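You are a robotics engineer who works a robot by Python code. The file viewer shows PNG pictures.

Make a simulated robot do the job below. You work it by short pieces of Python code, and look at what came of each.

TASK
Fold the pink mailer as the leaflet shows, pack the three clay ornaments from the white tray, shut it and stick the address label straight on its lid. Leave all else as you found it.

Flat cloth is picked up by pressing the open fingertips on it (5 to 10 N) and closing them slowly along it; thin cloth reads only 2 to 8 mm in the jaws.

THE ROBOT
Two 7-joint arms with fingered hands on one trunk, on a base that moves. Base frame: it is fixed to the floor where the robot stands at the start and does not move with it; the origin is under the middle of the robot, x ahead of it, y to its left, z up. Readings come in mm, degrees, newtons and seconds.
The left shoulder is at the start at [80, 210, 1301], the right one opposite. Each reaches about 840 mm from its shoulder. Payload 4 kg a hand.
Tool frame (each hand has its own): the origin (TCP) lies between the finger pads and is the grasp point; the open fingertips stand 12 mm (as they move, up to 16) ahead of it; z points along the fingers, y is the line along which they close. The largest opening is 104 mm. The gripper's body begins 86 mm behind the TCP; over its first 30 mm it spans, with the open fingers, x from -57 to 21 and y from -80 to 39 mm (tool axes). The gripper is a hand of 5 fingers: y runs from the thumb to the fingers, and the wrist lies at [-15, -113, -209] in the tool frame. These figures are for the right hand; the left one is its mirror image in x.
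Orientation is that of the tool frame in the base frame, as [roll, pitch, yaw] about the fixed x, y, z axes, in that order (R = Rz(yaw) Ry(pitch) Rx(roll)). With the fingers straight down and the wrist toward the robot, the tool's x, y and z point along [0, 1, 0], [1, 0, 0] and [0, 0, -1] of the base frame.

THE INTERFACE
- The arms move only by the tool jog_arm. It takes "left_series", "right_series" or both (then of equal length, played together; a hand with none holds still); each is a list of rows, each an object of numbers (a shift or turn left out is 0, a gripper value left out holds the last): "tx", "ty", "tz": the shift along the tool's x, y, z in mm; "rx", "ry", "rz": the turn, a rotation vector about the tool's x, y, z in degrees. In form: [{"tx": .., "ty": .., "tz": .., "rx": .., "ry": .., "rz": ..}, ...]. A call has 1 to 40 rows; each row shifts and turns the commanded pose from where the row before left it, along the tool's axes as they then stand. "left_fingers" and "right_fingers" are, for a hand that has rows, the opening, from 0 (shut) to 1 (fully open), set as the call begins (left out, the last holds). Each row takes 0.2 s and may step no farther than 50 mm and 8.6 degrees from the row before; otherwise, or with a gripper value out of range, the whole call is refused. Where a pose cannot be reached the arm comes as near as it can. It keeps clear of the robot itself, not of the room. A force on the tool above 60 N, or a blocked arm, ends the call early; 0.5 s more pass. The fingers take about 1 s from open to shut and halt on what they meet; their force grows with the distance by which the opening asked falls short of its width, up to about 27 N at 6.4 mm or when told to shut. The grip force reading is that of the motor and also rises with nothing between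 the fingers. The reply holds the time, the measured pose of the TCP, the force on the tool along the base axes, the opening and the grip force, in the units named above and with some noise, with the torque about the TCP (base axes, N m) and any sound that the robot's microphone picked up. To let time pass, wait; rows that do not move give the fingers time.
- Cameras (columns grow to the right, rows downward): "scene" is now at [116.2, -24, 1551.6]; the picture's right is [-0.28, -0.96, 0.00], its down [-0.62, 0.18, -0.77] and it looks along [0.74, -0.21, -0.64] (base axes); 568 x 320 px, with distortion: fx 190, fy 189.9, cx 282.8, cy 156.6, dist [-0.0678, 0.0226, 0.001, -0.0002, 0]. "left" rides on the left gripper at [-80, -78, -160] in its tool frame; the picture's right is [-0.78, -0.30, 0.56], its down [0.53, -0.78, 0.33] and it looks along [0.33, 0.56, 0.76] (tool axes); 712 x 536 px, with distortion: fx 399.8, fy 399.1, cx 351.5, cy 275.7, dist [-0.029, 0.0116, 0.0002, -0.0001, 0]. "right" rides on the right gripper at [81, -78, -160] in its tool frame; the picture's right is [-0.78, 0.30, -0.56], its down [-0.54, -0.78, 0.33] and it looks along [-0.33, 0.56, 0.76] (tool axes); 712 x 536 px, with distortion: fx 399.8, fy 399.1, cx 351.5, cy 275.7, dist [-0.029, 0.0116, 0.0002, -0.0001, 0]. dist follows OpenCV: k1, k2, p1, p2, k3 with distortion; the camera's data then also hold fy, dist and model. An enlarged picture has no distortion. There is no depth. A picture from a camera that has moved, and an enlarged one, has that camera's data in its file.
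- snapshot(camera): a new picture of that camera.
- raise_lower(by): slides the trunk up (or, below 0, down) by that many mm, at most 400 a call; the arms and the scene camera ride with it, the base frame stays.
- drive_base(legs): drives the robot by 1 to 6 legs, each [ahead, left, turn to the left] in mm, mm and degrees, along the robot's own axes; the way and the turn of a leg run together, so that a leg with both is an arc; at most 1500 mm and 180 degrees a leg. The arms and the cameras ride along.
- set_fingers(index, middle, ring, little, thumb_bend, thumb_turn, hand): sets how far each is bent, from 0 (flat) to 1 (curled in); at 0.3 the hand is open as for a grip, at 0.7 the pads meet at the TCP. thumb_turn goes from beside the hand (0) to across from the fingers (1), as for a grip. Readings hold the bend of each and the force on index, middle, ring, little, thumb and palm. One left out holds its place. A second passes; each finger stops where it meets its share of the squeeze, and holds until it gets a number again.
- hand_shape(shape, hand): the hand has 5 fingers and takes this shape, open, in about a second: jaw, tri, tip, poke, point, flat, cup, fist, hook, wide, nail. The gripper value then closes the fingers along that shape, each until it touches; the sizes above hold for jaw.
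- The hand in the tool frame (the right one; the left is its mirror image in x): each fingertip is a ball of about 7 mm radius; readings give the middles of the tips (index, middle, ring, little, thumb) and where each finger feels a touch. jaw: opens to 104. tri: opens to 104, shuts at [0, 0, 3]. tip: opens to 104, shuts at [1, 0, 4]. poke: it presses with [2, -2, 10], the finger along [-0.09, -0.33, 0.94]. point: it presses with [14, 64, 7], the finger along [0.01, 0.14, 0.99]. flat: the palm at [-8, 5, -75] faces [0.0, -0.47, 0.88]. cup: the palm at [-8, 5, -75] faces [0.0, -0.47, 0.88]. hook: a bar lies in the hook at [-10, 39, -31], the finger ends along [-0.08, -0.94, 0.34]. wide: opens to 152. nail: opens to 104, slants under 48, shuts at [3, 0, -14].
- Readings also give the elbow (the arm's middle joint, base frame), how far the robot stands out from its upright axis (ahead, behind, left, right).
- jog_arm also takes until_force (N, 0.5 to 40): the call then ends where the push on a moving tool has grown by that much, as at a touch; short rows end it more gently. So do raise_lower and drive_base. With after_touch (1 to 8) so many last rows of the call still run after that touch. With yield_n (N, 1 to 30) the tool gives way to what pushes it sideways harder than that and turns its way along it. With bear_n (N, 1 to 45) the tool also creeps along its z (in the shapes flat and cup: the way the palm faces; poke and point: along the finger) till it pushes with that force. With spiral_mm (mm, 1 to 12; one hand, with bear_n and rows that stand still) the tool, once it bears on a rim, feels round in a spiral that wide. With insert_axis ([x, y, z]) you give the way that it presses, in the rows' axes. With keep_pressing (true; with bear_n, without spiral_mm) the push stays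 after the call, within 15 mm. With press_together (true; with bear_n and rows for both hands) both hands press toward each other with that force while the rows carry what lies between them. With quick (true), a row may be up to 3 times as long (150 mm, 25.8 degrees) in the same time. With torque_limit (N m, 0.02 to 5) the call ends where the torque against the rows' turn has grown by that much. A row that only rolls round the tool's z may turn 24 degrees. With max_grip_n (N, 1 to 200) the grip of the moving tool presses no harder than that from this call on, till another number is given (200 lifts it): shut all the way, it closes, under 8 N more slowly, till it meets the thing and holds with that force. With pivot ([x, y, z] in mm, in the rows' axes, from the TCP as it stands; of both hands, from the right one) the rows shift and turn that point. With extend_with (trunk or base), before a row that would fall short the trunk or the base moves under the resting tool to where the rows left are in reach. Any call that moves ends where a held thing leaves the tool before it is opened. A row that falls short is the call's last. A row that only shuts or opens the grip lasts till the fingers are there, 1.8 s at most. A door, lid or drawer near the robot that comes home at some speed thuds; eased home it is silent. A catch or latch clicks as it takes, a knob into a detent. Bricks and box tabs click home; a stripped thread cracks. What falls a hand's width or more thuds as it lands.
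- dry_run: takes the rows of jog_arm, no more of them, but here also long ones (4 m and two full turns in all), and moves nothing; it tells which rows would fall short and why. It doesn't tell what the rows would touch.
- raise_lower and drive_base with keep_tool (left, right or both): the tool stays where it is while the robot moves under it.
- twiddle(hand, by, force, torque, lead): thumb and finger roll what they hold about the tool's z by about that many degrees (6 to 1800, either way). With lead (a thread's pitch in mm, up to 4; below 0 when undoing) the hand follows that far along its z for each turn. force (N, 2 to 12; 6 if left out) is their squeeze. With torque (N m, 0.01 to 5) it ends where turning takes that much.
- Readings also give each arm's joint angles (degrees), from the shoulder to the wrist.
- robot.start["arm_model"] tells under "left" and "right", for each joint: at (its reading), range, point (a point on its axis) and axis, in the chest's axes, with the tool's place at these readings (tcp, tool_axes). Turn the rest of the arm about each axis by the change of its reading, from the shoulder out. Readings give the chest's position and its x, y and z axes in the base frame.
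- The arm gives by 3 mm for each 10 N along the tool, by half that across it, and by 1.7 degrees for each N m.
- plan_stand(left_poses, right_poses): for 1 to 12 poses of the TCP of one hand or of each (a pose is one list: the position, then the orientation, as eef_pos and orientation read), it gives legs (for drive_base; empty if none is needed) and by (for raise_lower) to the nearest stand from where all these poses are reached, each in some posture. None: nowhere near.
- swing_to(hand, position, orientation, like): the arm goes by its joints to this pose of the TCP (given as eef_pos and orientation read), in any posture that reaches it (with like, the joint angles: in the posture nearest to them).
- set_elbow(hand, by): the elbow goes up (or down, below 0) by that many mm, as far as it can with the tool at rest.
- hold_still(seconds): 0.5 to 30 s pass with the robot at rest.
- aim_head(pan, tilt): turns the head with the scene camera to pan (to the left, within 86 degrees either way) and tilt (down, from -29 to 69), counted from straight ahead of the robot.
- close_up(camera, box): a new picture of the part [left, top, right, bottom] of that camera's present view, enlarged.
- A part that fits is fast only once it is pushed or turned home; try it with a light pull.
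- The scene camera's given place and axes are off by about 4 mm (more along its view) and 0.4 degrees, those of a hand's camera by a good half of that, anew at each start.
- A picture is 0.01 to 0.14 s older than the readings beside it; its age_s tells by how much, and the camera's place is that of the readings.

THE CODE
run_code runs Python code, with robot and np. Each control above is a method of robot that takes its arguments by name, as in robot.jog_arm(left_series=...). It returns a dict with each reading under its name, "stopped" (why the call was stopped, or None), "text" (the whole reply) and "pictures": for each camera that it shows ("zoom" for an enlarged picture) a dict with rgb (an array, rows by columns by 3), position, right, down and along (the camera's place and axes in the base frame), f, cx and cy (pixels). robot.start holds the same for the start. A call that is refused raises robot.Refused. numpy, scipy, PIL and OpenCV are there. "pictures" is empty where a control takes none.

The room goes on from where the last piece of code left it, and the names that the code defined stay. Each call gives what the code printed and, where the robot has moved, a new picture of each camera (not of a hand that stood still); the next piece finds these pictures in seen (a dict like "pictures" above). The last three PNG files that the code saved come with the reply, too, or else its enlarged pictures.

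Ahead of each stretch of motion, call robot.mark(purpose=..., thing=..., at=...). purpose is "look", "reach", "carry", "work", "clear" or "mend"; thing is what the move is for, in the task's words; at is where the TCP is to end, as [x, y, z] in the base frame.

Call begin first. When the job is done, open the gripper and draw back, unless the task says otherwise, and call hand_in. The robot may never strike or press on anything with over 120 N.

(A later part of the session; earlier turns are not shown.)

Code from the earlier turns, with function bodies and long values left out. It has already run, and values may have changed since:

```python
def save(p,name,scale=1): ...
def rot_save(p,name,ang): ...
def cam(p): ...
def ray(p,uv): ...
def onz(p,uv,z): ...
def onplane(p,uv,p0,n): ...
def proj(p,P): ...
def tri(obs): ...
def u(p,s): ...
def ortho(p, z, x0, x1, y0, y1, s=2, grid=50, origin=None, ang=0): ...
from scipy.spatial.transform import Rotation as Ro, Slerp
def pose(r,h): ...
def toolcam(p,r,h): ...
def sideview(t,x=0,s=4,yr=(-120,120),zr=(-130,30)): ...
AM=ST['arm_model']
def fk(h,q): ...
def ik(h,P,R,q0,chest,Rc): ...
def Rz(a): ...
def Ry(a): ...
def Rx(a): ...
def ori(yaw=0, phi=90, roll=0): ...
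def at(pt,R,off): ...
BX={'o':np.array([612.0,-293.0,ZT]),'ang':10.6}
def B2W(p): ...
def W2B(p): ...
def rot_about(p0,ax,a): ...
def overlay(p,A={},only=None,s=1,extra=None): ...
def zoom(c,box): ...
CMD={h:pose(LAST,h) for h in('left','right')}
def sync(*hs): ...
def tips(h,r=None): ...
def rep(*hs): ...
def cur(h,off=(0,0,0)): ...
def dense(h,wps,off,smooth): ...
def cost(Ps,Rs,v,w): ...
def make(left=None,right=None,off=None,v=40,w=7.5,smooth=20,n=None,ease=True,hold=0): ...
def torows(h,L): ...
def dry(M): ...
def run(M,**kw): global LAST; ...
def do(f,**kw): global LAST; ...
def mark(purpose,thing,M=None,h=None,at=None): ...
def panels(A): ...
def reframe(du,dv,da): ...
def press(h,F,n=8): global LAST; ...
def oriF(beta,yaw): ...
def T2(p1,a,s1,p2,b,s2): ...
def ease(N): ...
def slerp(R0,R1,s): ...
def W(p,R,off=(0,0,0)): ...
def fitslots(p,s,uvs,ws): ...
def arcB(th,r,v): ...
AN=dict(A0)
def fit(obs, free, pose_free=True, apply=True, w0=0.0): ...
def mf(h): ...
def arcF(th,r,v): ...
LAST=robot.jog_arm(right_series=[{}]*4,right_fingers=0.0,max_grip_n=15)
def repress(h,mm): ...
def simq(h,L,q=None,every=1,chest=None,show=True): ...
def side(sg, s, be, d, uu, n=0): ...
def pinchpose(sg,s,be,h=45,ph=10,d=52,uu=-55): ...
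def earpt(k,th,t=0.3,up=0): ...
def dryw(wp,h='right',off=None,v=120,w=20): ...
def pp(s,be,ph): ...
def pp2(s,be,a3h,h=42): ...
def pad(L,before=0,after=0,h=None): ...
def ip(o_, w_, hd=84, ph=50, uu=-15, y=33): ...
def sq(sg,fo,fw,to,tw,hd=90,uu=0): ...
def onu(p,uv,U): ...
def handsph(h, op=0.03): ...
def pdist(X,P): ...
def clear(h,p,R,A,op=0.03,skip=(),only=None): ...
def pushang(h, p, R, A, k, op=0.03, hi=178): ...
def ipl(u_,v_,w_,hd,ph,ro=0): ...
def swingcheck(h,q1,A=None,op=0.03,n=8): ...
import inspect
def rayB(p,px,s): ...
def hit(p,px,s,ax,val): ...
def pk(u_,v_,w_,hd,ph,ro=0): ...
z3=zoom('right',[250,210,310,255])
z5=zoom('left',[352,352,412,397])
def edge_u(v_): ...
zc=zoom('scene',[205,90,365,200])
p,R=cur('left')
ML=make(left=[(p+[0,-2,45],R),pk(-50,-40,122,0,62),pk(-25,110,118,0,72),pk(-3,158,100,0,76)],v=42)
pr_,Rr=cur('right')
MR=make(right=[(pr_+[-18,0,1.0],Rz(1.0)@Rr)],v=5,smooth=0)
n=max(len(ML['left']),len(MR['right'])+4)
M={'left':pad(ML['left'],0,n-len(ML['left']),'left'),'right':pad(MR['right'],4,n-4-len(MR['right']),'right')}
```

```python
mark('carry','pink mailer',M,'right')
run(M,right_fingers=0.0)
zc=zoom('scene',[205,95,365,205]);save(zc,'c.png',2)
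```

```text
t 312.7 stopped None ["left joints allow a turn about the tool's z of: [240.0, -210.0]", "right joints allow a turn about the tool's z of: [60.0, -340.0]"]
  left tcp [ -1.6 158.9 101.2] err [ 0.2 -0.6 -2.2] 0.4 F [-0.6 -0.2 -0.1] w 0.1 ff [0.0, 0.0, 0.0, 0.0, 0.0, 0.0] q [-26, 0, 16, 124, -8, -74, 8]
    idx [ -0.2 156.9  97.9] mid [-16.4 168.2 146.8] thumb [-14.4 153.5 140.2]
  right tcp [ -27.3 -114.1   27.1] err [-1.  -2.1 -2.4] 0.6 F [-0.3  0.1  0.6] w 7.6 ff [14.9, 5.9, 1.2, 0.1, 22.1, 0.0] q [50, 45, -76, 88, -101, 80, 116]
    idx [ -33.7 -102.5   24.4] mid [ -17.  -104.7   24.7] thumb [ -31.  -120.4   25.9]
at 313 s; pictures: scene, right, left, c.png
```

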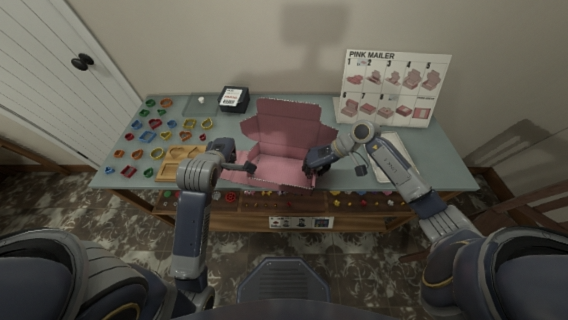

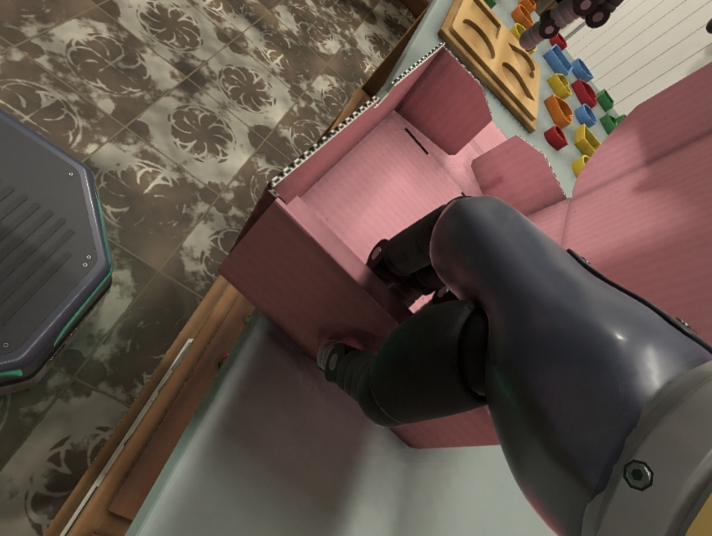

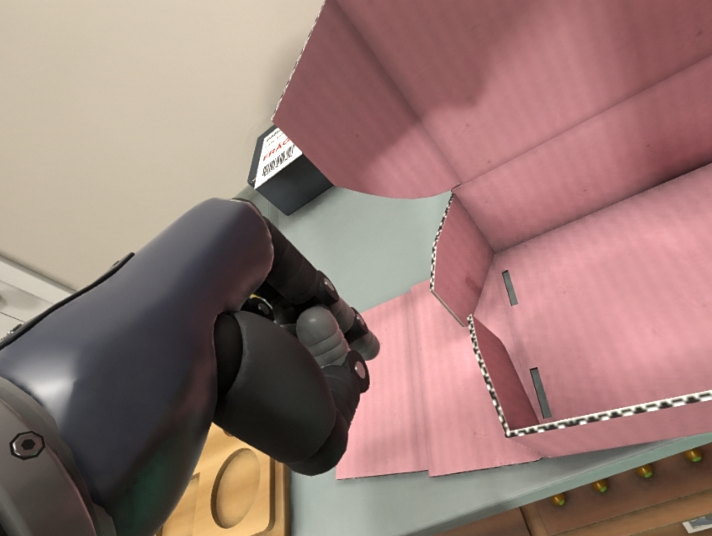

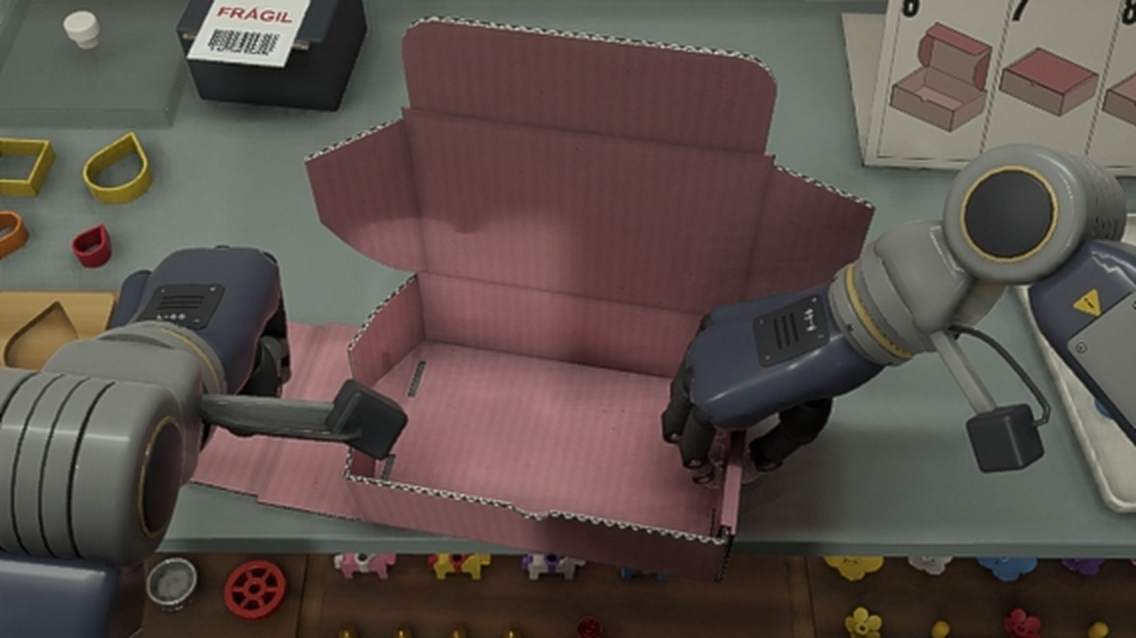

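```python
pl=seen['left']
AN['wl']=18
obs=[(zc,2,'b',2,(417,272)),(zc,2,'lid',2,(402,108)),(zc,2,'lid',3,(774,156)),(zc,2,'f',2,(349,476)),(zc,2,'f',3,(724,541)),(zc,2,'sr',0,(722,580)),(zc,2,'sl',1,(258,500)),(zc,2,'bl',3,(349,350)),
(pl,1,'sl',1,(430,476)),(pl,1,'sl',0,(543,459)),(pl,1,'f',2,(507,433)),(pl,1,'b',2,(452,190)),(pl,1,'bl',3,(431,287)),(pl,1,'fl',3,(469,318)),(pl,1,'s2l',1,(336,479)),(pl,1,'wl',5,(272,121))]
fit(obs,['f','b','lid','bl','fl','wl'])
print(BX)
save(overlay(zc,AN,s=2),'c.png');save(overlay(pl,AN,s=1.6),'b.png')
```

```text
pose [  3.4  -5.7 -11.6] {'f': 83.6, 'b': 85.1, 'lid': 3.6, 'bl': 64.2, 'fl': 81.5, 'wl': 35.3} res [0.8 1.7 0.5 1.5 1.  3.6 1.4 0.3 0.7 3.2 0.6 2.2 1.  2.7 1.6 0.1]
{'o': array([ 540.8, -307. ,  823. ]), 'ang': np.float64(-0.31812595104205066)}
at 313 s; pictures: c.png, b.png
```

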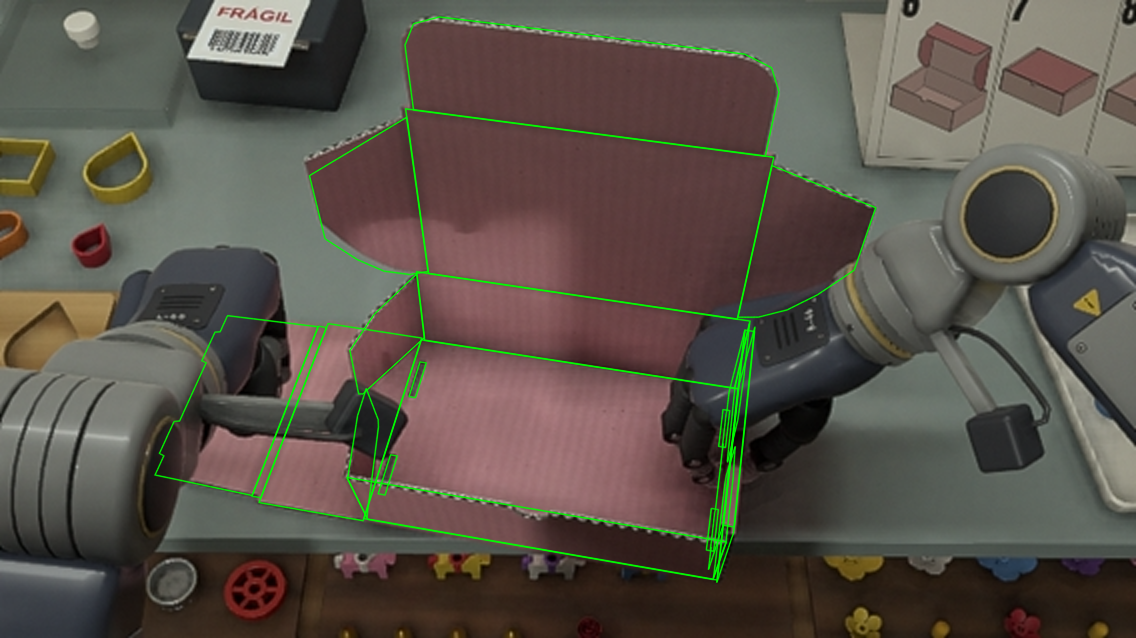

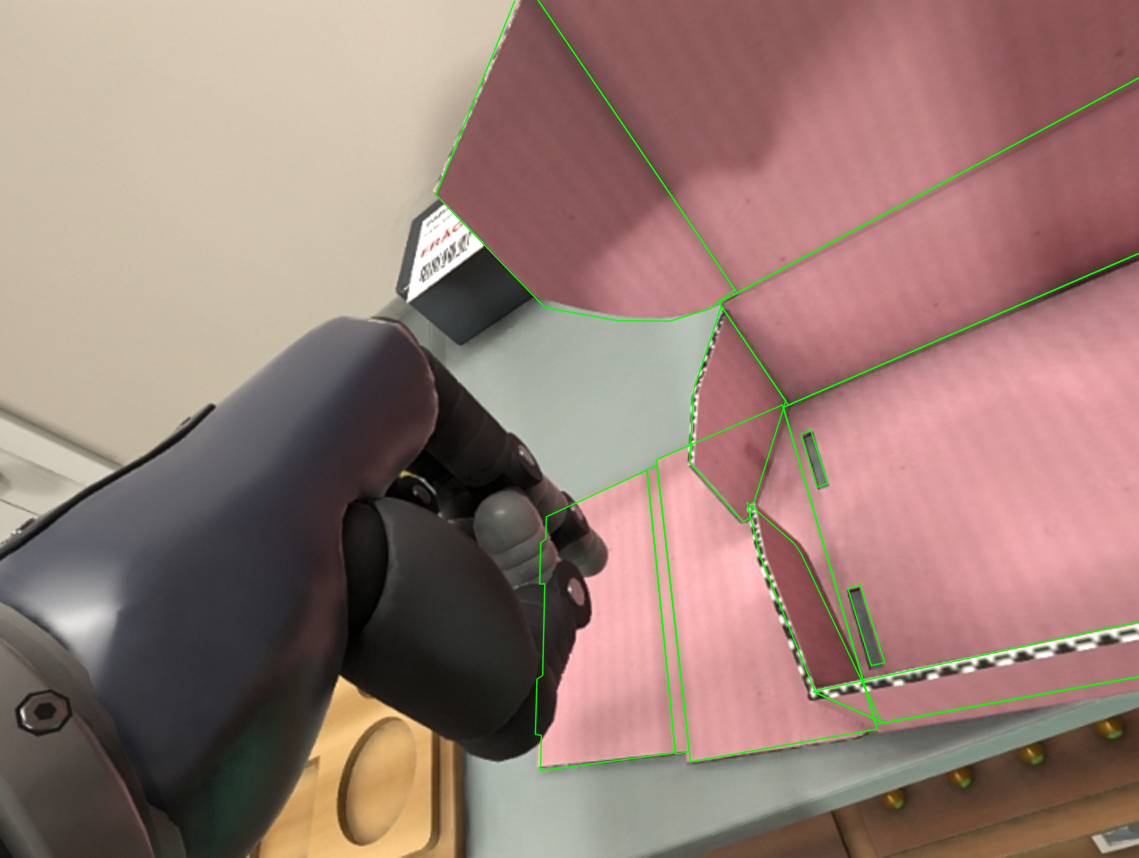

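```python
AN['wl']=22
t=tips('right');piv=(t[0]+t[4])/2;piv[2]=0;print(piv,[round(edge_u(v_),1) for v_ in(-112,0,112,236)])
da=10.8
pr_,Rr=cur('right')
MR=make(right=[(piv+Rz(da)@(pr_-piv)+[1,0,0],Rz(da)@Rr)],n=6,smooth=0)
old=dict(BX)
d=piv-Rz(da)@piv+[1,0,0];reframe(d[0],d[1],da)
print(BX,[round(edge_u(v_),1) for v_ in(-112,0,112,236)])
ML=make(left=[pk(8,157,85,0,76)],n=6,smooth=0)
M={**MR,**ML}
print(clear('left',*pk(8,157,85,0,76),AN,0.0))
mark('carry','pink mailer',M,'right')
run(M)
zc=zoom('scene',[205,95,365,205]);save(overlay(zc,AN,s=2),'c.png');save(overlay(seen['left'] if 0 else robot.snapshot(camera='left')['pictures']['left'],AN,s=1.6),'b.png')
```

```text
[ -13.8 -110.8    0. ] [np.float64(-44.6), np.float64(-65.5), np.float64(-86.3), np.float64(-109.4)]
{'o': array([ 520.8, -306.2,  823. ]), 'ang': np.float64(10.48187404895795)} [np.float64(-45.3), np.float64(-44.8), np.float64(-44.3), np.float64(-43.7)]
{'base': (85.7, 32), 'f': (63.1, 36), 'b': (62.2, 2), 'lid': (58.8, 4), 'tuck': (82.6, 7), 'bl': (23.3, 0), 'fl': (39.1, 32), 'wl': (14.5, 4), 'sl': (73.5, 32), 's1l': (76.6, 32), 's2l': (78.5, 32), 'br': (255.3, 2), 'fr': (228.3, 53), 'wr': (236.8, 53), 'sr': (230.0, 53), 's1r': (225.9, 53), 's2r': (226.0, 53), 'table': (76.0, 32)}
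t 314.3 stopped None ["left joints allow a turn about the tool's z of: [90.0, -210.0]", "right joints allow a turn about the tool's z of: [70.0, -330.0]"]
  right tcp [  -8.8 -112.5   27.3] err [-1.  -2.4 -2.2] 0.5 F [-0.4  0.1  0.3] w 7.6 ff [15.8, 6.3, 2.2, 0.0, 24.4, 0.0] q [45, 49, -75, 82, -96, 84, 107]
    idx [ -18.9 -102.8   24.8] mid [  -0.6 -101.3   24.9] thumb [  -9.3 -119.3   26.7]
  left tcp [  8.5 158.3  87.1] err [-0.7 -0.2 -1.3] 0.5 F [-0.7 -0.3  0. ] w 0.1 ff [0.0, 0.0, 0.0, 0.0, 0.0, 0.0] q [-26, -2, 16, 123, -7, -71, 9]
    idx [  9.9 156.3  83.8] mid [ -6.1 167.6 132.7] thumb [ -4.1 152.9 126.1]
at 314 s; pictures: scene, right, left, c.png, b.png
```

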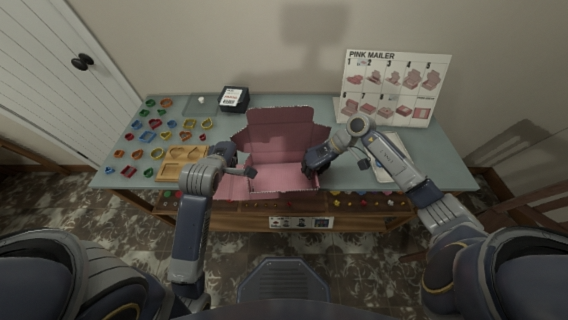

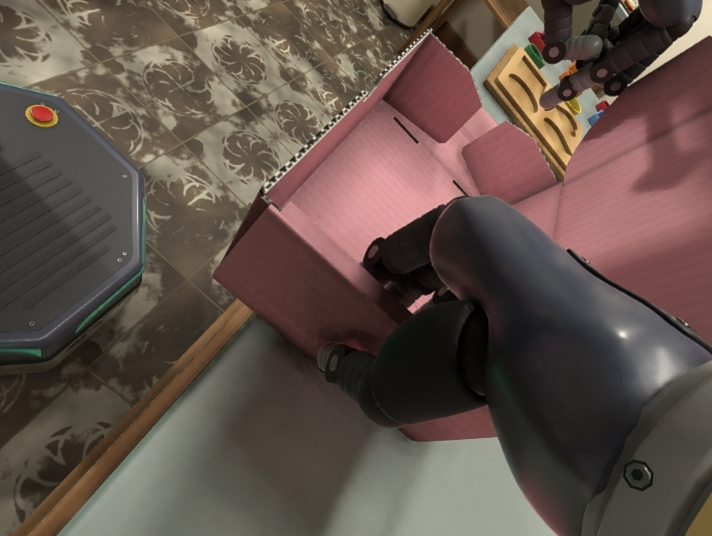

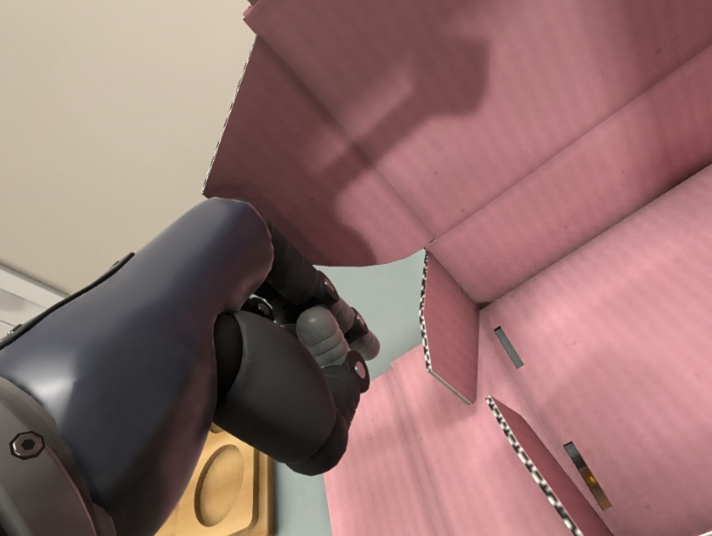

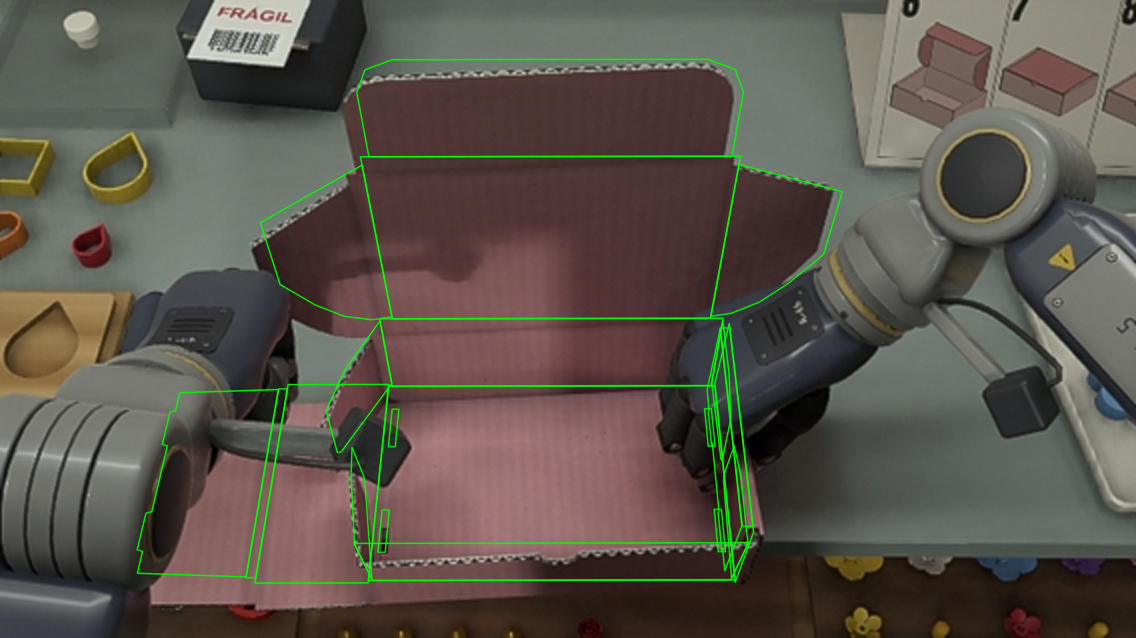

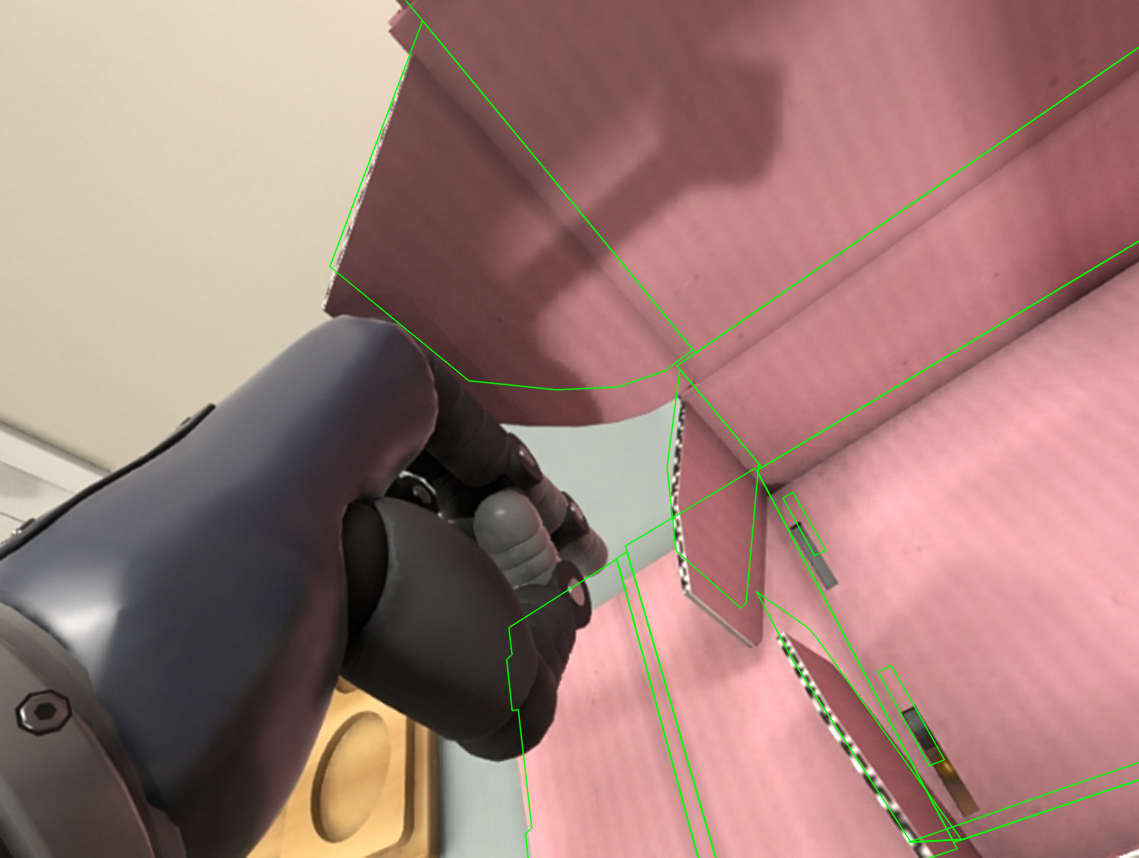

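```python
pl=robot.snapshot(camera='left')['pictures']['left']
obs=[(zc,2,'b',2,(376,333)),(zc,2,'lid',2,(354,171)),(zc,2,'lid',3,(735,160)),(zc,2,'f',2,(358,565)),(zc,2,'f',3,(757,543)),(zc,2,'sr',0,(741,580)),(zc,2,'sl',1,(255,609)),(zc,2,'s2l',1,(150,605)),(zc,2,'wl',5,(252,245)),
(pl,1.6,'b',2,(683,397)),(pl,1.6,'bl',3,(686,592)),(pl,1.6,'fl',3,(782,636)),(pl,1.6,'wl',5,(324,308)),(pl,1.6,'slotl1',0,(837,585)),(pl,1.6,'slotl1',3,(800,523)),(pl,1.6,'slotl-1',0,(914,707)),(pl,1.6,'slotl-1',3,(978,810))]
fit(obs,['f','b','lid','bl','fl','wl'])
print(BX,[round(edge_u(v_),1) for v_ in(-112,0,112,236)]);rep()
P=panels(AN);print(P['bl'].round(0),P['fl'].round(0),P['wl'].round(0))
```

```text
pose [-7.6 -0.7  3.1] {'f': 84.0, 'b': 85.1, 'lid': 3.4, 'bl': 62.9, 'fl': 81.2, 'wl': 23.5} res [3.  2.1 1.4 1.3 0.6 2.4 1.9 7.4 0.6 1.7 0.7 0.9 1.8 2.4 1.7 2.3 2.6]
{'o': array([ 513.5, -308.3,  823. ]), 'ang': np.float64(13.581965032047629)} [np.float64(-43.9), np.float64(-37.3), np.float64(-30.7), np.float64(-23.4)]
t 314.3 stopped None ["left joints allow a turn about the tool's z of: [90.0, -210.0]", "right joints allow a turn about the tool's z of: [70.0, -330.0]"]
  left tcp [ 24.7 158.   87.1] err [-0.7 -0.1 -1.3] 0.5 F [-0.7 -0.2  0. ] w 0.1 ff [0.0, 0.0, 0.0, 0.0, 0.0, 0.0] q [-26, -2, 16, 123, -7, -71, 9]
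    idx [ 26.  155.9  83.8] mid [ 10.6 168.  132.7] thumb [ 11.7 153.3 126.1]
  right tcp [  -7.3 -111.6   27.3] err [-1.1 -2.3 -2.2] 0.5 F [-0.4  0.1  0.3] w 7.6 ff [15.8, 6.3, 2.2, 0.0, 24.4, 0.0] q [45, 49, -75, 82, -96, 84, 107]
    idx [ -16.8 -101.3   24.8] mid [   1.6 -100.8   24.9] thumb [  -8.1 -118.3   26.7]
[[ 71. 110.   5.]
 [ 15. 138.   9.]
 [ 13. 140.  13.]
 [ 16. 140.  58.]
 [ 40. 129.  69.]
 [ 77. 110.  68.]] [[-72. 110.   5.]
 [ -9. 119.  11.]
 [ -6. 120.  15.]
 [-11. 120.  60.]
 [-37. 116.  70.]
 [-78. 110.  68.]] [[ 77. 102.  72.]
 [ 72. 113.  76.]
 [ 66. 128.  87.]
 [ 60. 142. 105.]
 [ 55. 157. 132.]
 [ 56. 157. 184.]
 [ 81. 102. 204.]]
at 314 s; pictures: none, as the robot has not moved
```

```python
wp=[pk(24,150,60,0,72),pk(27,140,56,0,72),pk(29,93,56,0,72),pk(24,112,60,0,72),pk(5,140,92,-4,68),pk(-50,190,110,-15,55)]
M=make(left=wp,v=26,smooth=7)
for P,Rw in M['left']:
    print(W2B(P).round(0),sorted(clear('left',W2B(P),Rz(BX['ang']).T@Rw,AN,0.0,skip=('bl',)).items(),key=lambda x:x[1][0])[:3])
```

```text
[ 25. 155.  75.] [('wl', (1.7, 4)), ('fl', (30.6, 34)), ('b', (44.7, 2))]
[ 28. 139.  60.] [('wl', (4.5, 4)), ('fl', (10.3, 34)), ('b', (29.9, 2))]
[ 29. 114.  59.] [('wl', (2.5, 20)), ('fl', (4.7, 34)), ('lid', (18.7, 4))]
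[ 27. 106.  62.] [('wl', (5.6, 28)), ('fl', (9.5, 34)), ('lid', (20.3, 4))]
[ 18. 124.  76.] [('fl', (9.3, 34)), ('wl', (10.4, 20)), ('lid', (34.1, 4))]
[  7. 139.  92.] [('wl', (19.6, 12)), ('fl', (27.1, 32)), ('f', (49.8, 36))]
[ -9. 155. 100.] [('wl', (38.2, 12)), ('fl', (40.3, 32)), ('f', (56.7, 35))]
[-27. 171. 106.] [('fl', (54.4, 0)), ('wl', (60.2, 2)), ('f', (67.2, 34))]
[-43. 185. 111.] [('fl', (66.9, 0)), ('wl', (78.0, 2)), ('f', (79.3, 34))]
[-50. 191. 114.] [('fl', (73.8, 0)), ('f', (85.3, 32)), ('wl', (87.1, 2))]
at 314 s; pictures: none, as the robot has not moved
```

```python
def chain(h,*segs):
    keep=CMD[h];L=[]
    for wps,kw in segs:
        l=make(**{h:wps},**kw)[h];L+=l;CMD[h]=l[-1]
    CMD[h]=keep;return L
L=chain('left',([pk(23,150,60,0,71),pk(26,140,56,0,71),pk(28,93,56,0,71)],dict(v=24,smooth=8,hold=1)),
        ([pk(20,120,66,0,71),pk(0,145,95,-4,68),pk(-60,195,110,-18,52)],dict(v=38,smooth=10)))
M={'left':L};print(len(L))
mark('work','back-left ear of the mailer',at=B2W([28,93,58]))
run(M)
do('hand_shape',shape='jaw',hand='left');rep()
zc=zoom('scene',[205,95,365,205]);save(overlay(zc,AN,s=2),'c.png')
```

```text
12
t 317.2 stopped None ["left joints allow a turn about the tool's z of: [20.0, -30.0]"]
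  left tcp [-59.  196.4 112.3] err [ 0.8 -0.1 -1.3] 0.4 F [-0.3 -0.2 -0.2] w 0.1 ff [0.1, 0.0, 0.0, 0.0, 0.0, 0.1] q [-38, -54, 29, 132, 12, -8, 12]
    idx [-57.2 193.7 109.9] mid [-86.6 215.  148. ] thumb [-86.9 199.7 142.8]
t 318.1 stopped None []
  left tcp [-58.9 196.2 112. ] err [ 0.9 -0.3 -1.6] 0.4 F [ 0.  -0.3  0.4] w 96.2 ff [0.0, 0.0, 0.1, 0.0, 0.0, 0.0] q [-38, -54, 29, 132, 12, -8, 12]
    idx [-17.9 176.6 141.2] mid [-11.4 192.  141.5] thumb [-99.5 208.1  76. ]
  right tcp [  -6.5 -110.5   26.8] err [-0.4 -1.3 -2.7] 0.7 F [ 0.6 -0.8 -0.2] w 7.7 ff [14.2, 7.3, 2.4, 0.0, 23.0, 0.0] q [44, 49, -75, 82, -96, 84, 107]
    idx [ -8.3 -99.4  25. ] mid [  1.8 -99.2  23.1] thumb [  -3.8 -118.1   26.5]
at 319 s; pictures: scene, left, c.png
```

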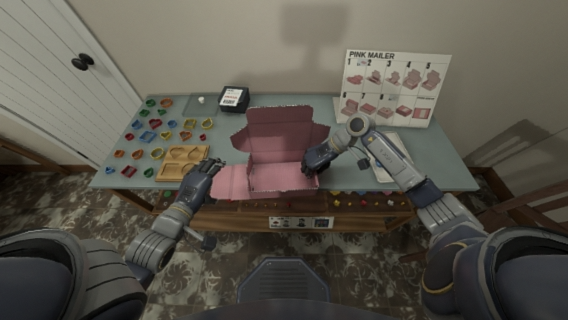

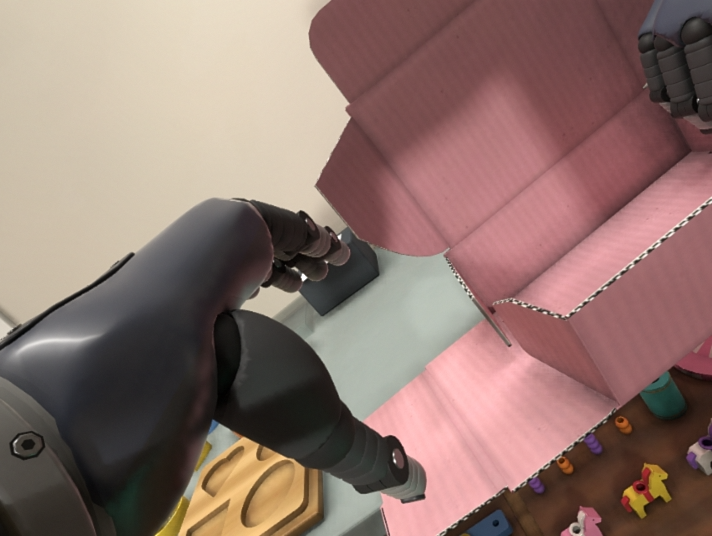

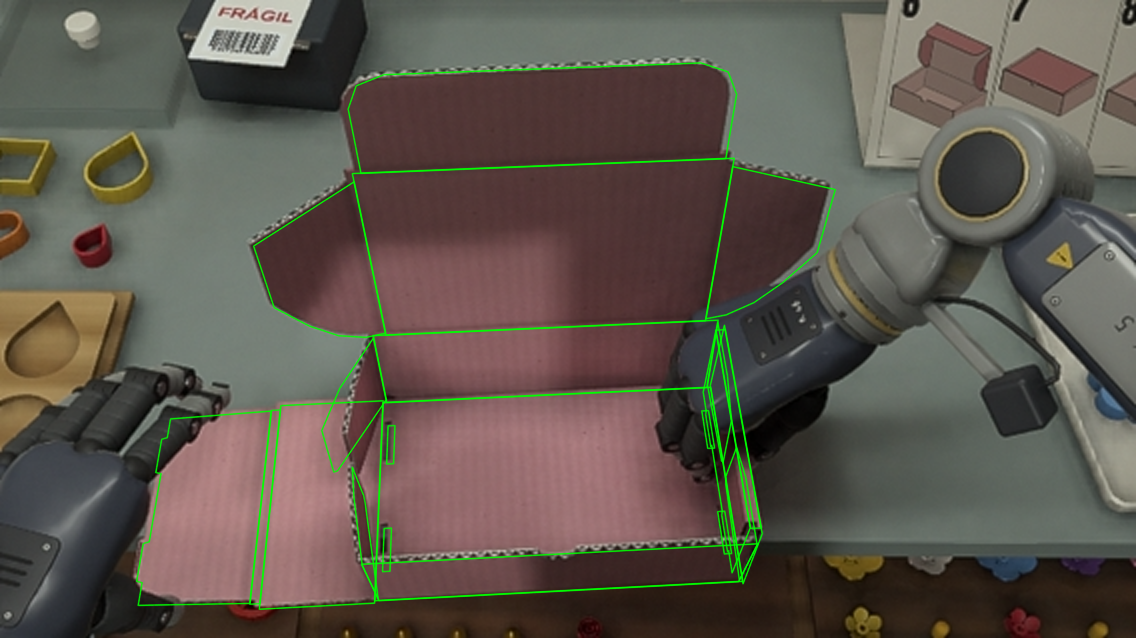

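```python
pl=seen['left']
obs=[(zc,2,'b',2,(374,335)),(zc,2,'lid',2,(350,173)),(zc,2,'lid',3,(731,157)),(zc,2,'f',2,(358,562)),(zc,2,'f',3,(756,541)),(zc,2,'sr',0,(741,580)),(zc,2,'sl',1,(257,607)),(zc,2,'bl',3,(345,437)),
(pl,1,'b',2,(446,254)),(pl,1,'f',2,(568,317)),(pl,1,'sl',0,(617,405)),(pl,1,'sl',1,(514,490)),(pl,1,'fl',3,(494,304)),(pl,1,'bl',1,(510,346))]
fit(obs,['f','b','lid','bl','fl'])
print(W2B(np.array(LAST['chest position'])),W2B(np.array(LAST['left_elbow'])),AM['left']['range'])
p,R=pinchpose(1,0,0,42,18,50,-58.5);pre=(p-42*R[:,2],R)
L1=chain('left',([(pre[0]+[-15,0,45],ori(-35,28)),pre,(p,R)],dict(v=40)),
  ([pinchpose(1,s,0,42,18,50,-58.5) for s in range(10,80,10)]+[pinchpose(1,s,b,42,18,50,-58.5) for s,b in((60,30),(41,60),(28,78),(16,96))],dict(v=25,smooth=5)))
q=simq('left',L1,every=2)
```

```text
pose [ 1.  1. -0.] {'f': 84.0, 'b': 85.6, 'lid': 2.9, 'bl': 77.1, 'fl': 80.8} res [1.8 0.3 0.5 0.8 0.6 1.1 0.2 0.5 0.9 1.7 0.8 1.  1.5 1.2]
[-436.1   21.2  392.6] [-542.6  388.3  229. ] [[-107.0, 107.0], [-66.0, 124.0], [-147.0, 147.0], [2.0, 147.0], [-164.0, 164.0], [-115.0, 115.0], [-172.0, 172.0]]
0 [-66. 205. 106.] [-41, -58, 30, 128, 13, 3, 14] e 0.0 elbow [-545.  403.  250.]
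2 [-87. 237.  80.] [-48, -64, 31, 109, 11, 37, 21] e 0.0 elbow [-531.  435.  276.]
4 [-99. 263.  48.] [-55, -58, 34, 87, 8, 65, 24] e 0.0 elbow [-494.  446.  248.]
6 [-69. 247.   6.] [-68, -44, 40, 65, 7, 79, 25] e 0.0 elbow [-430.  432.  189.]
8 [-58. 237.   9.] [-69, -46, 41, 70, 6, 74, 23] e 0.0 elbow [-430.  436.  193.]
10 [-58. 231.  40.] [-65, -55, 40, 88, 2, 57, 18] e 0.0 elbow [-454.  459.  234.]
12 [-58. 218.  68.] [-64, -63, 41, 104, -3, 39, 15] e 0.0 elbow [-466.  475.  271.]
14 [-58. 198.  91.] [-61, -64, 45, 119, -32, 21, 35] e 0.0 elbow [-481.  468.  274.]
16 [-59. 173. 110.] [-53, -51, 47, 131, -111, 29, 97] e 0.0 elbow [-495.  419.  214.]
18 [-58. 153. 118.] [-51, -36, 41, 138, -147, 50, 113] e 0.0 elbow [-469.  371.  158.]
20 [-58. 149. 117.] [-23, -21, 15, 140, -162, 69, 97] e 10.4 elbow [-463.  277.  120.]
22 [-58. 159.  95.] [-105, -53, 65, 136, -162, 73, 144] e 30.2 elbow [-288.  466.  221.]
24 [-58. 163.  72.] [-105, -51, 64, 133, -162, 75, 137] e 45.9 elbow [-290.  460.  212.]
at 319 s; pictures: none, as the robot has not moved
```

```python
def toW(p,R): return (B2W(p),Rz(BX['ang'])@R)
p,R=pinchpose(1,0,0,42,18,50,-58.5);pre=(p-42*R[:,2],R)
IX_=np.array([-6,7+52*.5,3.5])
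def ixl(o,w_,hd=87,ph=50,uu=-8):
    R=ori(-hd,ph);return (np.array([uu,112.1+o,w_])-R@IX_,R)
seq1=[pre,(p,R)]+[pinchpose(1,s,0,42,18,50,-58.5) for s in range(10,80,10)]+[pinchpose(1,s,b,42,18,50,-58.5) for s,b in((60,30),(41,60),(28,78),(16,96))]
pe,Re=seq1[-1]
seq2=[(pe-55*Re[:,2],Re),(np.array([-120,250,120.]),ori(-50,45)),ixl(135,98),ixl(104,91),ixl(62,104),ixl(24,115),ixl(-8,115),sq(1,-46,90,14,59),sq(1,-46,57,13,27),sq(1,-26,34,12,28),(np.array([0,108.5,28.]),ori(-90,88))]
def interp(seq,step=12):
    out=[seq[0]]
    for (p0,R0),(p1,R1) in zip(seq,seq[1:]):
        rv=Ro.from_matrix(R0.T@R1).as_rotvec();n=max(1,int(np.ceil(max(np.linalg.norm(p1-p0)/50,np.degrees(np.linalg.norm(rv))/step))))
        out+=[(p0+s*(p1-p0),R0@Ro.from_rotvec(rv*s).as_matrix()) for s in np.arange(1,n+1)/n]
    return out
SEQ=[toW(*x) for x in interp(seq1+seq2)];print(len(SEQ))
ch0=np.array(LAST['chest position']);Rc0=np.array(LAST['chest axes']).T
lo,hi=np.array(AM['left']['range']).T
def trial(da,dl,dz,turn=0,q0=(-30,10,10,100,-60,-50,30),show=False):
    ch=ch0+Rc0@[da,dl,dz];Rc=Rz(turn)@Rc0;q=np.array(q0,float);Q=[];E=[]
    for P,Rw in SEQ:
        q,e,el=ik('left',P,Rw,q,ch,Rc);Q.append(q);E.append(e)
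        if show: print(W2B(P).round(0),np.round(q).astype(int).tolist(),'%.1f'%e,W2B(el).round(0))
    Q=np.array(Q);return round(max(E),1),round(np.abs(Q[:,5]).min()),round(np.minimum(Q-lo,hi-Q).min()),round(np.abs(np.diff(Q,axis=0)).max())
import time;t0=time.time()
for da in(-80,-150,-220):
  for dl in(0,80,160):
    for dz in(0,-80):
        print(da,dl,dz,trial(da,dl,dz),trial(da,dl,dz,q0=(-50,-20,20,80,-170+10,-70,170)))
print(time.time()-t0)
```

```text
38
-80 0 0 (np.float64(97.4), 12, 2, 66) (np.float64(97.4), 5, 2, 29)
-80 0 -80 (np.float64(107.2), 20, 2, 33) (np.float64(107.2), 7, 2, 64)
-80 80 0 (np.float64(116.0), 30, 2, 49) (np.float64(116.0), 11, 2, 27)
-80 80 -80 (np.float64(0.4), 34, 2, 70) (np.float64(132.0), 0, 2, 36)
-80 160 0 (np.float64(96.0), 4, 2, 104) (np.float64(96.0), 4, 2, 119)
-80 160 -80 (np.float64(5.7), 21, 2, 106) (np.float64(5.7), 0, 2, 143)
-150 0 0 (np.float64(142.1), 10, 2, 79) (np.float64(142.1), 4, 2, 38)
-150 0 -80 (np.float64(149.8), 19, 2, 49) (np.float64(149.8), 6, 2, 61)
-150 80 0 (np.float64(134.1), 0, 2, 86) (np.float64(160.3), 10, 2, 34)
-150 80 -80 (np.float64(173.4), 2, 2, 59) (np.float64(173.4), 10, 2, 57)
-150 160 0 (np.float64(114.2), 2, 2, 100) (np.float64(114.2), 2, 2, 157)
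-150 160 -80 (np.float64(0.2), 45, 2, 81) (np.float64(31.1), 1, 2, 88)
-220 0 0 (np.float64(41.8), 50, 2, 40) (np.float64(189.7), 6, 2, 70)
-220 0 -80 (np.float64(27.3), 71, 2, 30) (np.float64(195.7), 7, 2, 71)
-220 80 0 (np.float64(21.7), 43, 2, 36) (np.float64(97.1), 7, 2, 176)
-220 80 -80 (np.float64(6.3), 61, 2, 39) (np.float64(124.0), 10, 2, 163)
-220 160 0 (np.float64(14.8), 36, 2, 43) (np.float64(75.8), 10, 2, 104)
-220 160 -80 (np.float64(3.3), 48, 2, 34) (np.float64(77.2), 11, 2, 88)
163.2162492275238
at 319 s; pictures: none, as the robot has not moved
```

```python
print(AM['left'].keys());print(np.round(AM['left']['point']).tolist(),np.round(AM['left']['axis'],2).tolist(),AM['left']['at'],AM['left']['tcp'])
print(trial(-220,160,-80,show=True))
```

```text
dict_keys(['at', 'range', 'point', 'axis', 'slides', 'tcp', 'tool_axes'])
[[77.0, 210.0, 70.0], [77.0, 210.0, 0.0], [122.0, 207.0, -78.0], [208.0, 202.0, -270.0], [266.0, 193.0, -192.0], [417.0, 171.0, -56.0], [459.0, 171.0, -112.0]] [[-0.0, 0.0, 1.0], [-0.07, -1.0, 0.0], [-0.49, 0.04, 0.87], [-0.12, -0.99, -0.03], [-0.74, 0.11, -0.66], [-0.08, -0.99, -0.06], [-0.6, 0.0, 0.8]] [-4.16, 29.53, -3.02, 102.04, -2.9, -94.72, 6.08] [530.8, 156.3, -264.9]
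[-88. 264.  14.] [-7, 6, 19, 72, -61, 58, 62] 0.0 [-547.  390.   13.]
[-58. 237.   1.] [-10, 12, 18, 64, -59, 57, 56] 0.0 [-517.  383.   16.]
[-59. 235.  23.] [-8, 11, 16, 75, -73, 51, 66] 0.0 [-522.  386.   15.]
[-58. 230.  44.] [-8, 11, 14, 84, -90, 48, 77] 0.0 [-519.  386.   15.]
[-58. 221.  64.] [-8, 14, 12, 91, -109, 48, 89] 0.0 [-508.  384.   17.]
[-59. 208.  82.] [-10, 17, 9, 96, -127, 52, 100] 0.0 [-490.  379.   21.]
[-58. 193.  97.] [-13, 22, 7, 99, -143, 57, 108] 0.0 [-468.  370.   28.]
[-59. 175. 109.] [-16, 28, 3, 99, -156, 64, 114] 0.0 [-443.  357.   38.]
[-59. 155. 119.] [-1, 36, -25, 96, -162, 67, 128] 0.0 [-395.  394.   60.]
[-59. 152. 118.] [6, 46, -44, 94, -162, 72, 137] 0.0 [-353.  425.   95.]
[-59. 148. 117.] [6, 54, -53, 90, -162, 77, 140] 0.0 [-324.  426.  126.]
[-58. 157. 101.] [6, 59, -61, 86, -162, 81, 141] 0.0 [-308.  427.  149.]
[-58. 162.  87.] [6, 60, -66, 84, -162, 82, 141] 0.0 [-303.  428.  157.]
[-58. 163.  72.] [4, 62, -70, 81, -162, 83, 142] 0.0 [-296.  421.  167.]
[-78. 148.  85.] [1, 63, -70, 83, -162, 87, 144] 0.0 [-293.  409.  172.]
[-97. 134.  98.] [-2, 64, -69, 85, -162, 91, 146] 0.0 [-290.  395.  177.]
[-100.  148.  101.] [5, 60, -65, 92, -160, 88, 148] 0.0 [-303.  426.  157.]
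[-103.  163.  103.] [12, 55, -61, 98, -157, 83, 150] 0.0 [-323.  453.  134.]
[-106.  177.  106.] [19, 49, -57, 102, -153, 77, 150] 0.0 [-350.  473.  110.]
[-109.  192.  109.] [25, 43, -54, 106, -147, 72, 148] 0.0 [-382.  486.   86.]
[-112.  206.  112.] [31, 37, -50, 108, -140, 66, 146] 0.0 [-416.  490.   64.]
[-114.  221.  114.] [36, 30, -47, 108, -131, 62, 142] 0.0 [-450.  486.   47.]
[-117.  235.  117.] [40, 24, -44, 107, -121, 59, 137] 0.0 [-480.  476.   33.]
[-120.  250.  120.] [44, 18, -40, 106, -110, 57, 133] 0.0 [-506.  461.   24.]
[-91. 256. 110.] [40, 29, -38, 91, -96, 62, 123] 0.0 [-459.  488.   44.]
[-62. 262. 100.] [35, 40, -35, 74, -86, 70, 112] 0.0 [-411.  502.   72.]
[-33. 269.  90.] [28, 51, -32, 52, -79, 79, 100] 0.0 [-360.  502.  112.]
[ -3. 275.  79.] [18, 67, -30, 19, -75, 91, 83] 0.0 [-300.  478.  181.]
[ -3. 244.  72.] [15, 66, -30, 21, -75, 88, 84] 0.0 [-300.  465.  174.]
[ -3. 202.  85.] [12, 65, -30, 26, -75, 83, 89] 0.0 [-299.  451.  169.]
[ -3. 164.  96.] [9, 65, -31, 28, -76, 79, 92] 0.0 [-296.  436.  170.]
[ -3. 132.  96.] [5, 65, -31, 27, -76, 76, 92] 0.0 [-293.  419.  173.]
[ -2. 115.  87.] [2, 70, -33, 21, -78, 76, 93] 0.0 [-283.  403.  193.]
[-0. 98. 77.] [-3, 75, -36, 13, -81, 75, 92] 0.0 [-274.  378.  219.]
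[-0. 97. 45.] [-6, 75, -35, 4, -80, 75, 85] 0.0 [-274.  365.  221.]
[ -0. 101.  40.] [-7, 77, -40, 6, -85, 74, 91] 0.0 [-272.  360.  231.]
[  0. 106.  34.] [-10, 80, -45, 4, -90, 73, 96] 0.5 [-270.  346.  247.]
[  0. 109.  28.] [-12, 81, -48, 4, -93, 73, 100] 3.3 [-270.  337.  253.]
(np.float64(3.3), 48, 2, 34)
at 319 s; pictures: none, as the robot has not moved
```

```python
def rodr(a,t):
    K=np.array([[0,-a[2],a[1]],[a[2],0,-a[0]],[-a[1],a[0],0]]);return np.eye(3)+np.sin(t)*K+(1-np.cos(t))*K@K
AX={h:[np.array(a)/np.linalg.norm(a) for a in AM[h]['axis']] for h in AM};PT={h:np.array(AM[h]['point'],float) for h in AM}
def fkj(h,q):
    m=AM[h];R=np.eye(3);t=np.zeros(3);A=[];P=[]
    for a,p,d in zip(AX[h],PT[h],np.radians(q-np.array(m['at']))):
        A.append(R@a);P.append(R@p+t);r=rodr(a,d);t=t+R@(p-r@p);R=R@r
    x=R@np.array(m['tcp'])+t;A=np.array(A);P=np.array(P)
    return x,R@np.array(m['tool_axes']).T,np.vstack([np.cross(A,x-P).T,200*A.T]),P
def ikf(h,P,Rw,q,ch,Rc,it=25):
    Pc=Rc.T@(P-ch);Rt=Rc.T@Rw;lo,hi=np.array(AM[h]['range']).T;q=np.array(q,float)
    for i in range(it):
        x,R,J,pts=fkj(h,q);e=np.r_[Pc-x,200*Ro.from_matrix(Rt@R.T).as_rotvec()];n=np.linalg.norm(e)
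        if n<.3: break
        e=e*min(1,50/n);act=np.ones(7)
        for _ in range(2):
            Ja=J*act;dq=np.degrees(Ja.T@np.linalg.solve(Ja@Ja.T+36*np.eye(6),e));bad=((q+dq<lo+2)|(q+dq>hi-2))&(act>0)
            if not bad.any(): break
            act[bad]=0
        q=np.clip(q+dq,lo+2,hi-2)
    return q,n,ch+Rc@pts[3]
def trial(h,SEQ,da,dl,dz,q0,turn=0,show=False):
    ch=ch0+Rc0@[da,dl,dz];Rc=Rz(turn)@Rc0;q=np.array(q0,float);Q=[];E=[];lo,hi=np.array(AM[h]['range']).T
    for i,(P,Rw) in enumerate(SEQ):
        q,e,el=ikf(h,P,Rw,q,ch,Rc,60 if i==0 else 15);Q.append(q);E.append(e)
        if show: print(W2B(P).round(0),np.round(q).astype(int).tolist(),'%.1f'%e,W2B(el).round(0))
    Q=np.array(Q);return 'e %.0f j6 %d marg %d step %d'%(max(E),np.abs(Q[:,5]).min(),np.minimum(Q-lo,hi-Q).min(),np.abs(np.diff(Q,axis=0)).max())
t0=time.time()
for da in(0,-60,-120,-180):
  for dl in(0,80,160):
    print(da,dl,[trial('left',SEQ,da,dl,dz,(-7,6,19,72,119,-58,-118)) for dz in(0,-80,-160)])
print(time.time()-t0)
```

```text
0 0 ['e 68 j6 42 marg 2 step 40', 'e 66 j6 51 marg 2 step 57', 'e 25 j6 71 marg 2 step 51']
0 80 ['e 0 j6 44 marg 3 step 125', 'e 107 j6 34 marg 2 step 56', 'e 28 j6 61 marg 2 step 49']
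0 160 ['e 183 j6 21 marg 2 step 66', 'e 44 j6 29 marg 3 step 48', 'e 58 j6 34 marg 2 step 43']
-60 0 ['e 208 j6 39 marg 2 step 127', 'e 0 j6 82 marg 3 step 51', 'e 0 j6 81 marg 2 step 26']
-60 80 ['e 0 j6 50 marg 4 step 49', 'e 0 j6 60 marg 5 step 70', 'e 0 j6 62 marg 2 step 40']
-60 160 ['e 0 j6 30 marg 6 step 39', 'e 0 j6 37 marg 7 step 54', 'e 20 j6 41 marg 2 step 30']
-120 0 ['e 0 j6 71 marg 4 step 30', 'e 0 j6 80 marg 2 step 34', 'e 0 j6 79 marg 2 step 34']
-120 80 ['e 0 j6 55 marg 8 step 31', 'e 0 j6 62 marg 4 step 22', 'e 18 j6 62 marg 2 step 32']
-120 160 ['e 0 j6 39 marg 7 step 24', 'e 0 j6 44 marg 8 step 21', 'e 0 j6 44 marg 2 step 24']
-180 0 ['e 38 j6 70 marg 7 step 26', 'e 11 j6 77 marg 3 step 27', 'e 0 j6 77 marg 2 step 35']
-180 80 ['e 0 j6 57 marg 3 step 40', 'e 0 j6 62 marg 6 step 28', 'e 0 j6 62 marg 3 step 25']
-180 160 ['e 0 j6 42 marg 16 step 28', 'e 0 j6 46 marg 11 step 24', 'e 0 j6 46 marg 6 step 22']
4.0334556102752686
at 319 s; pictures: none, as the robot has not moved
```

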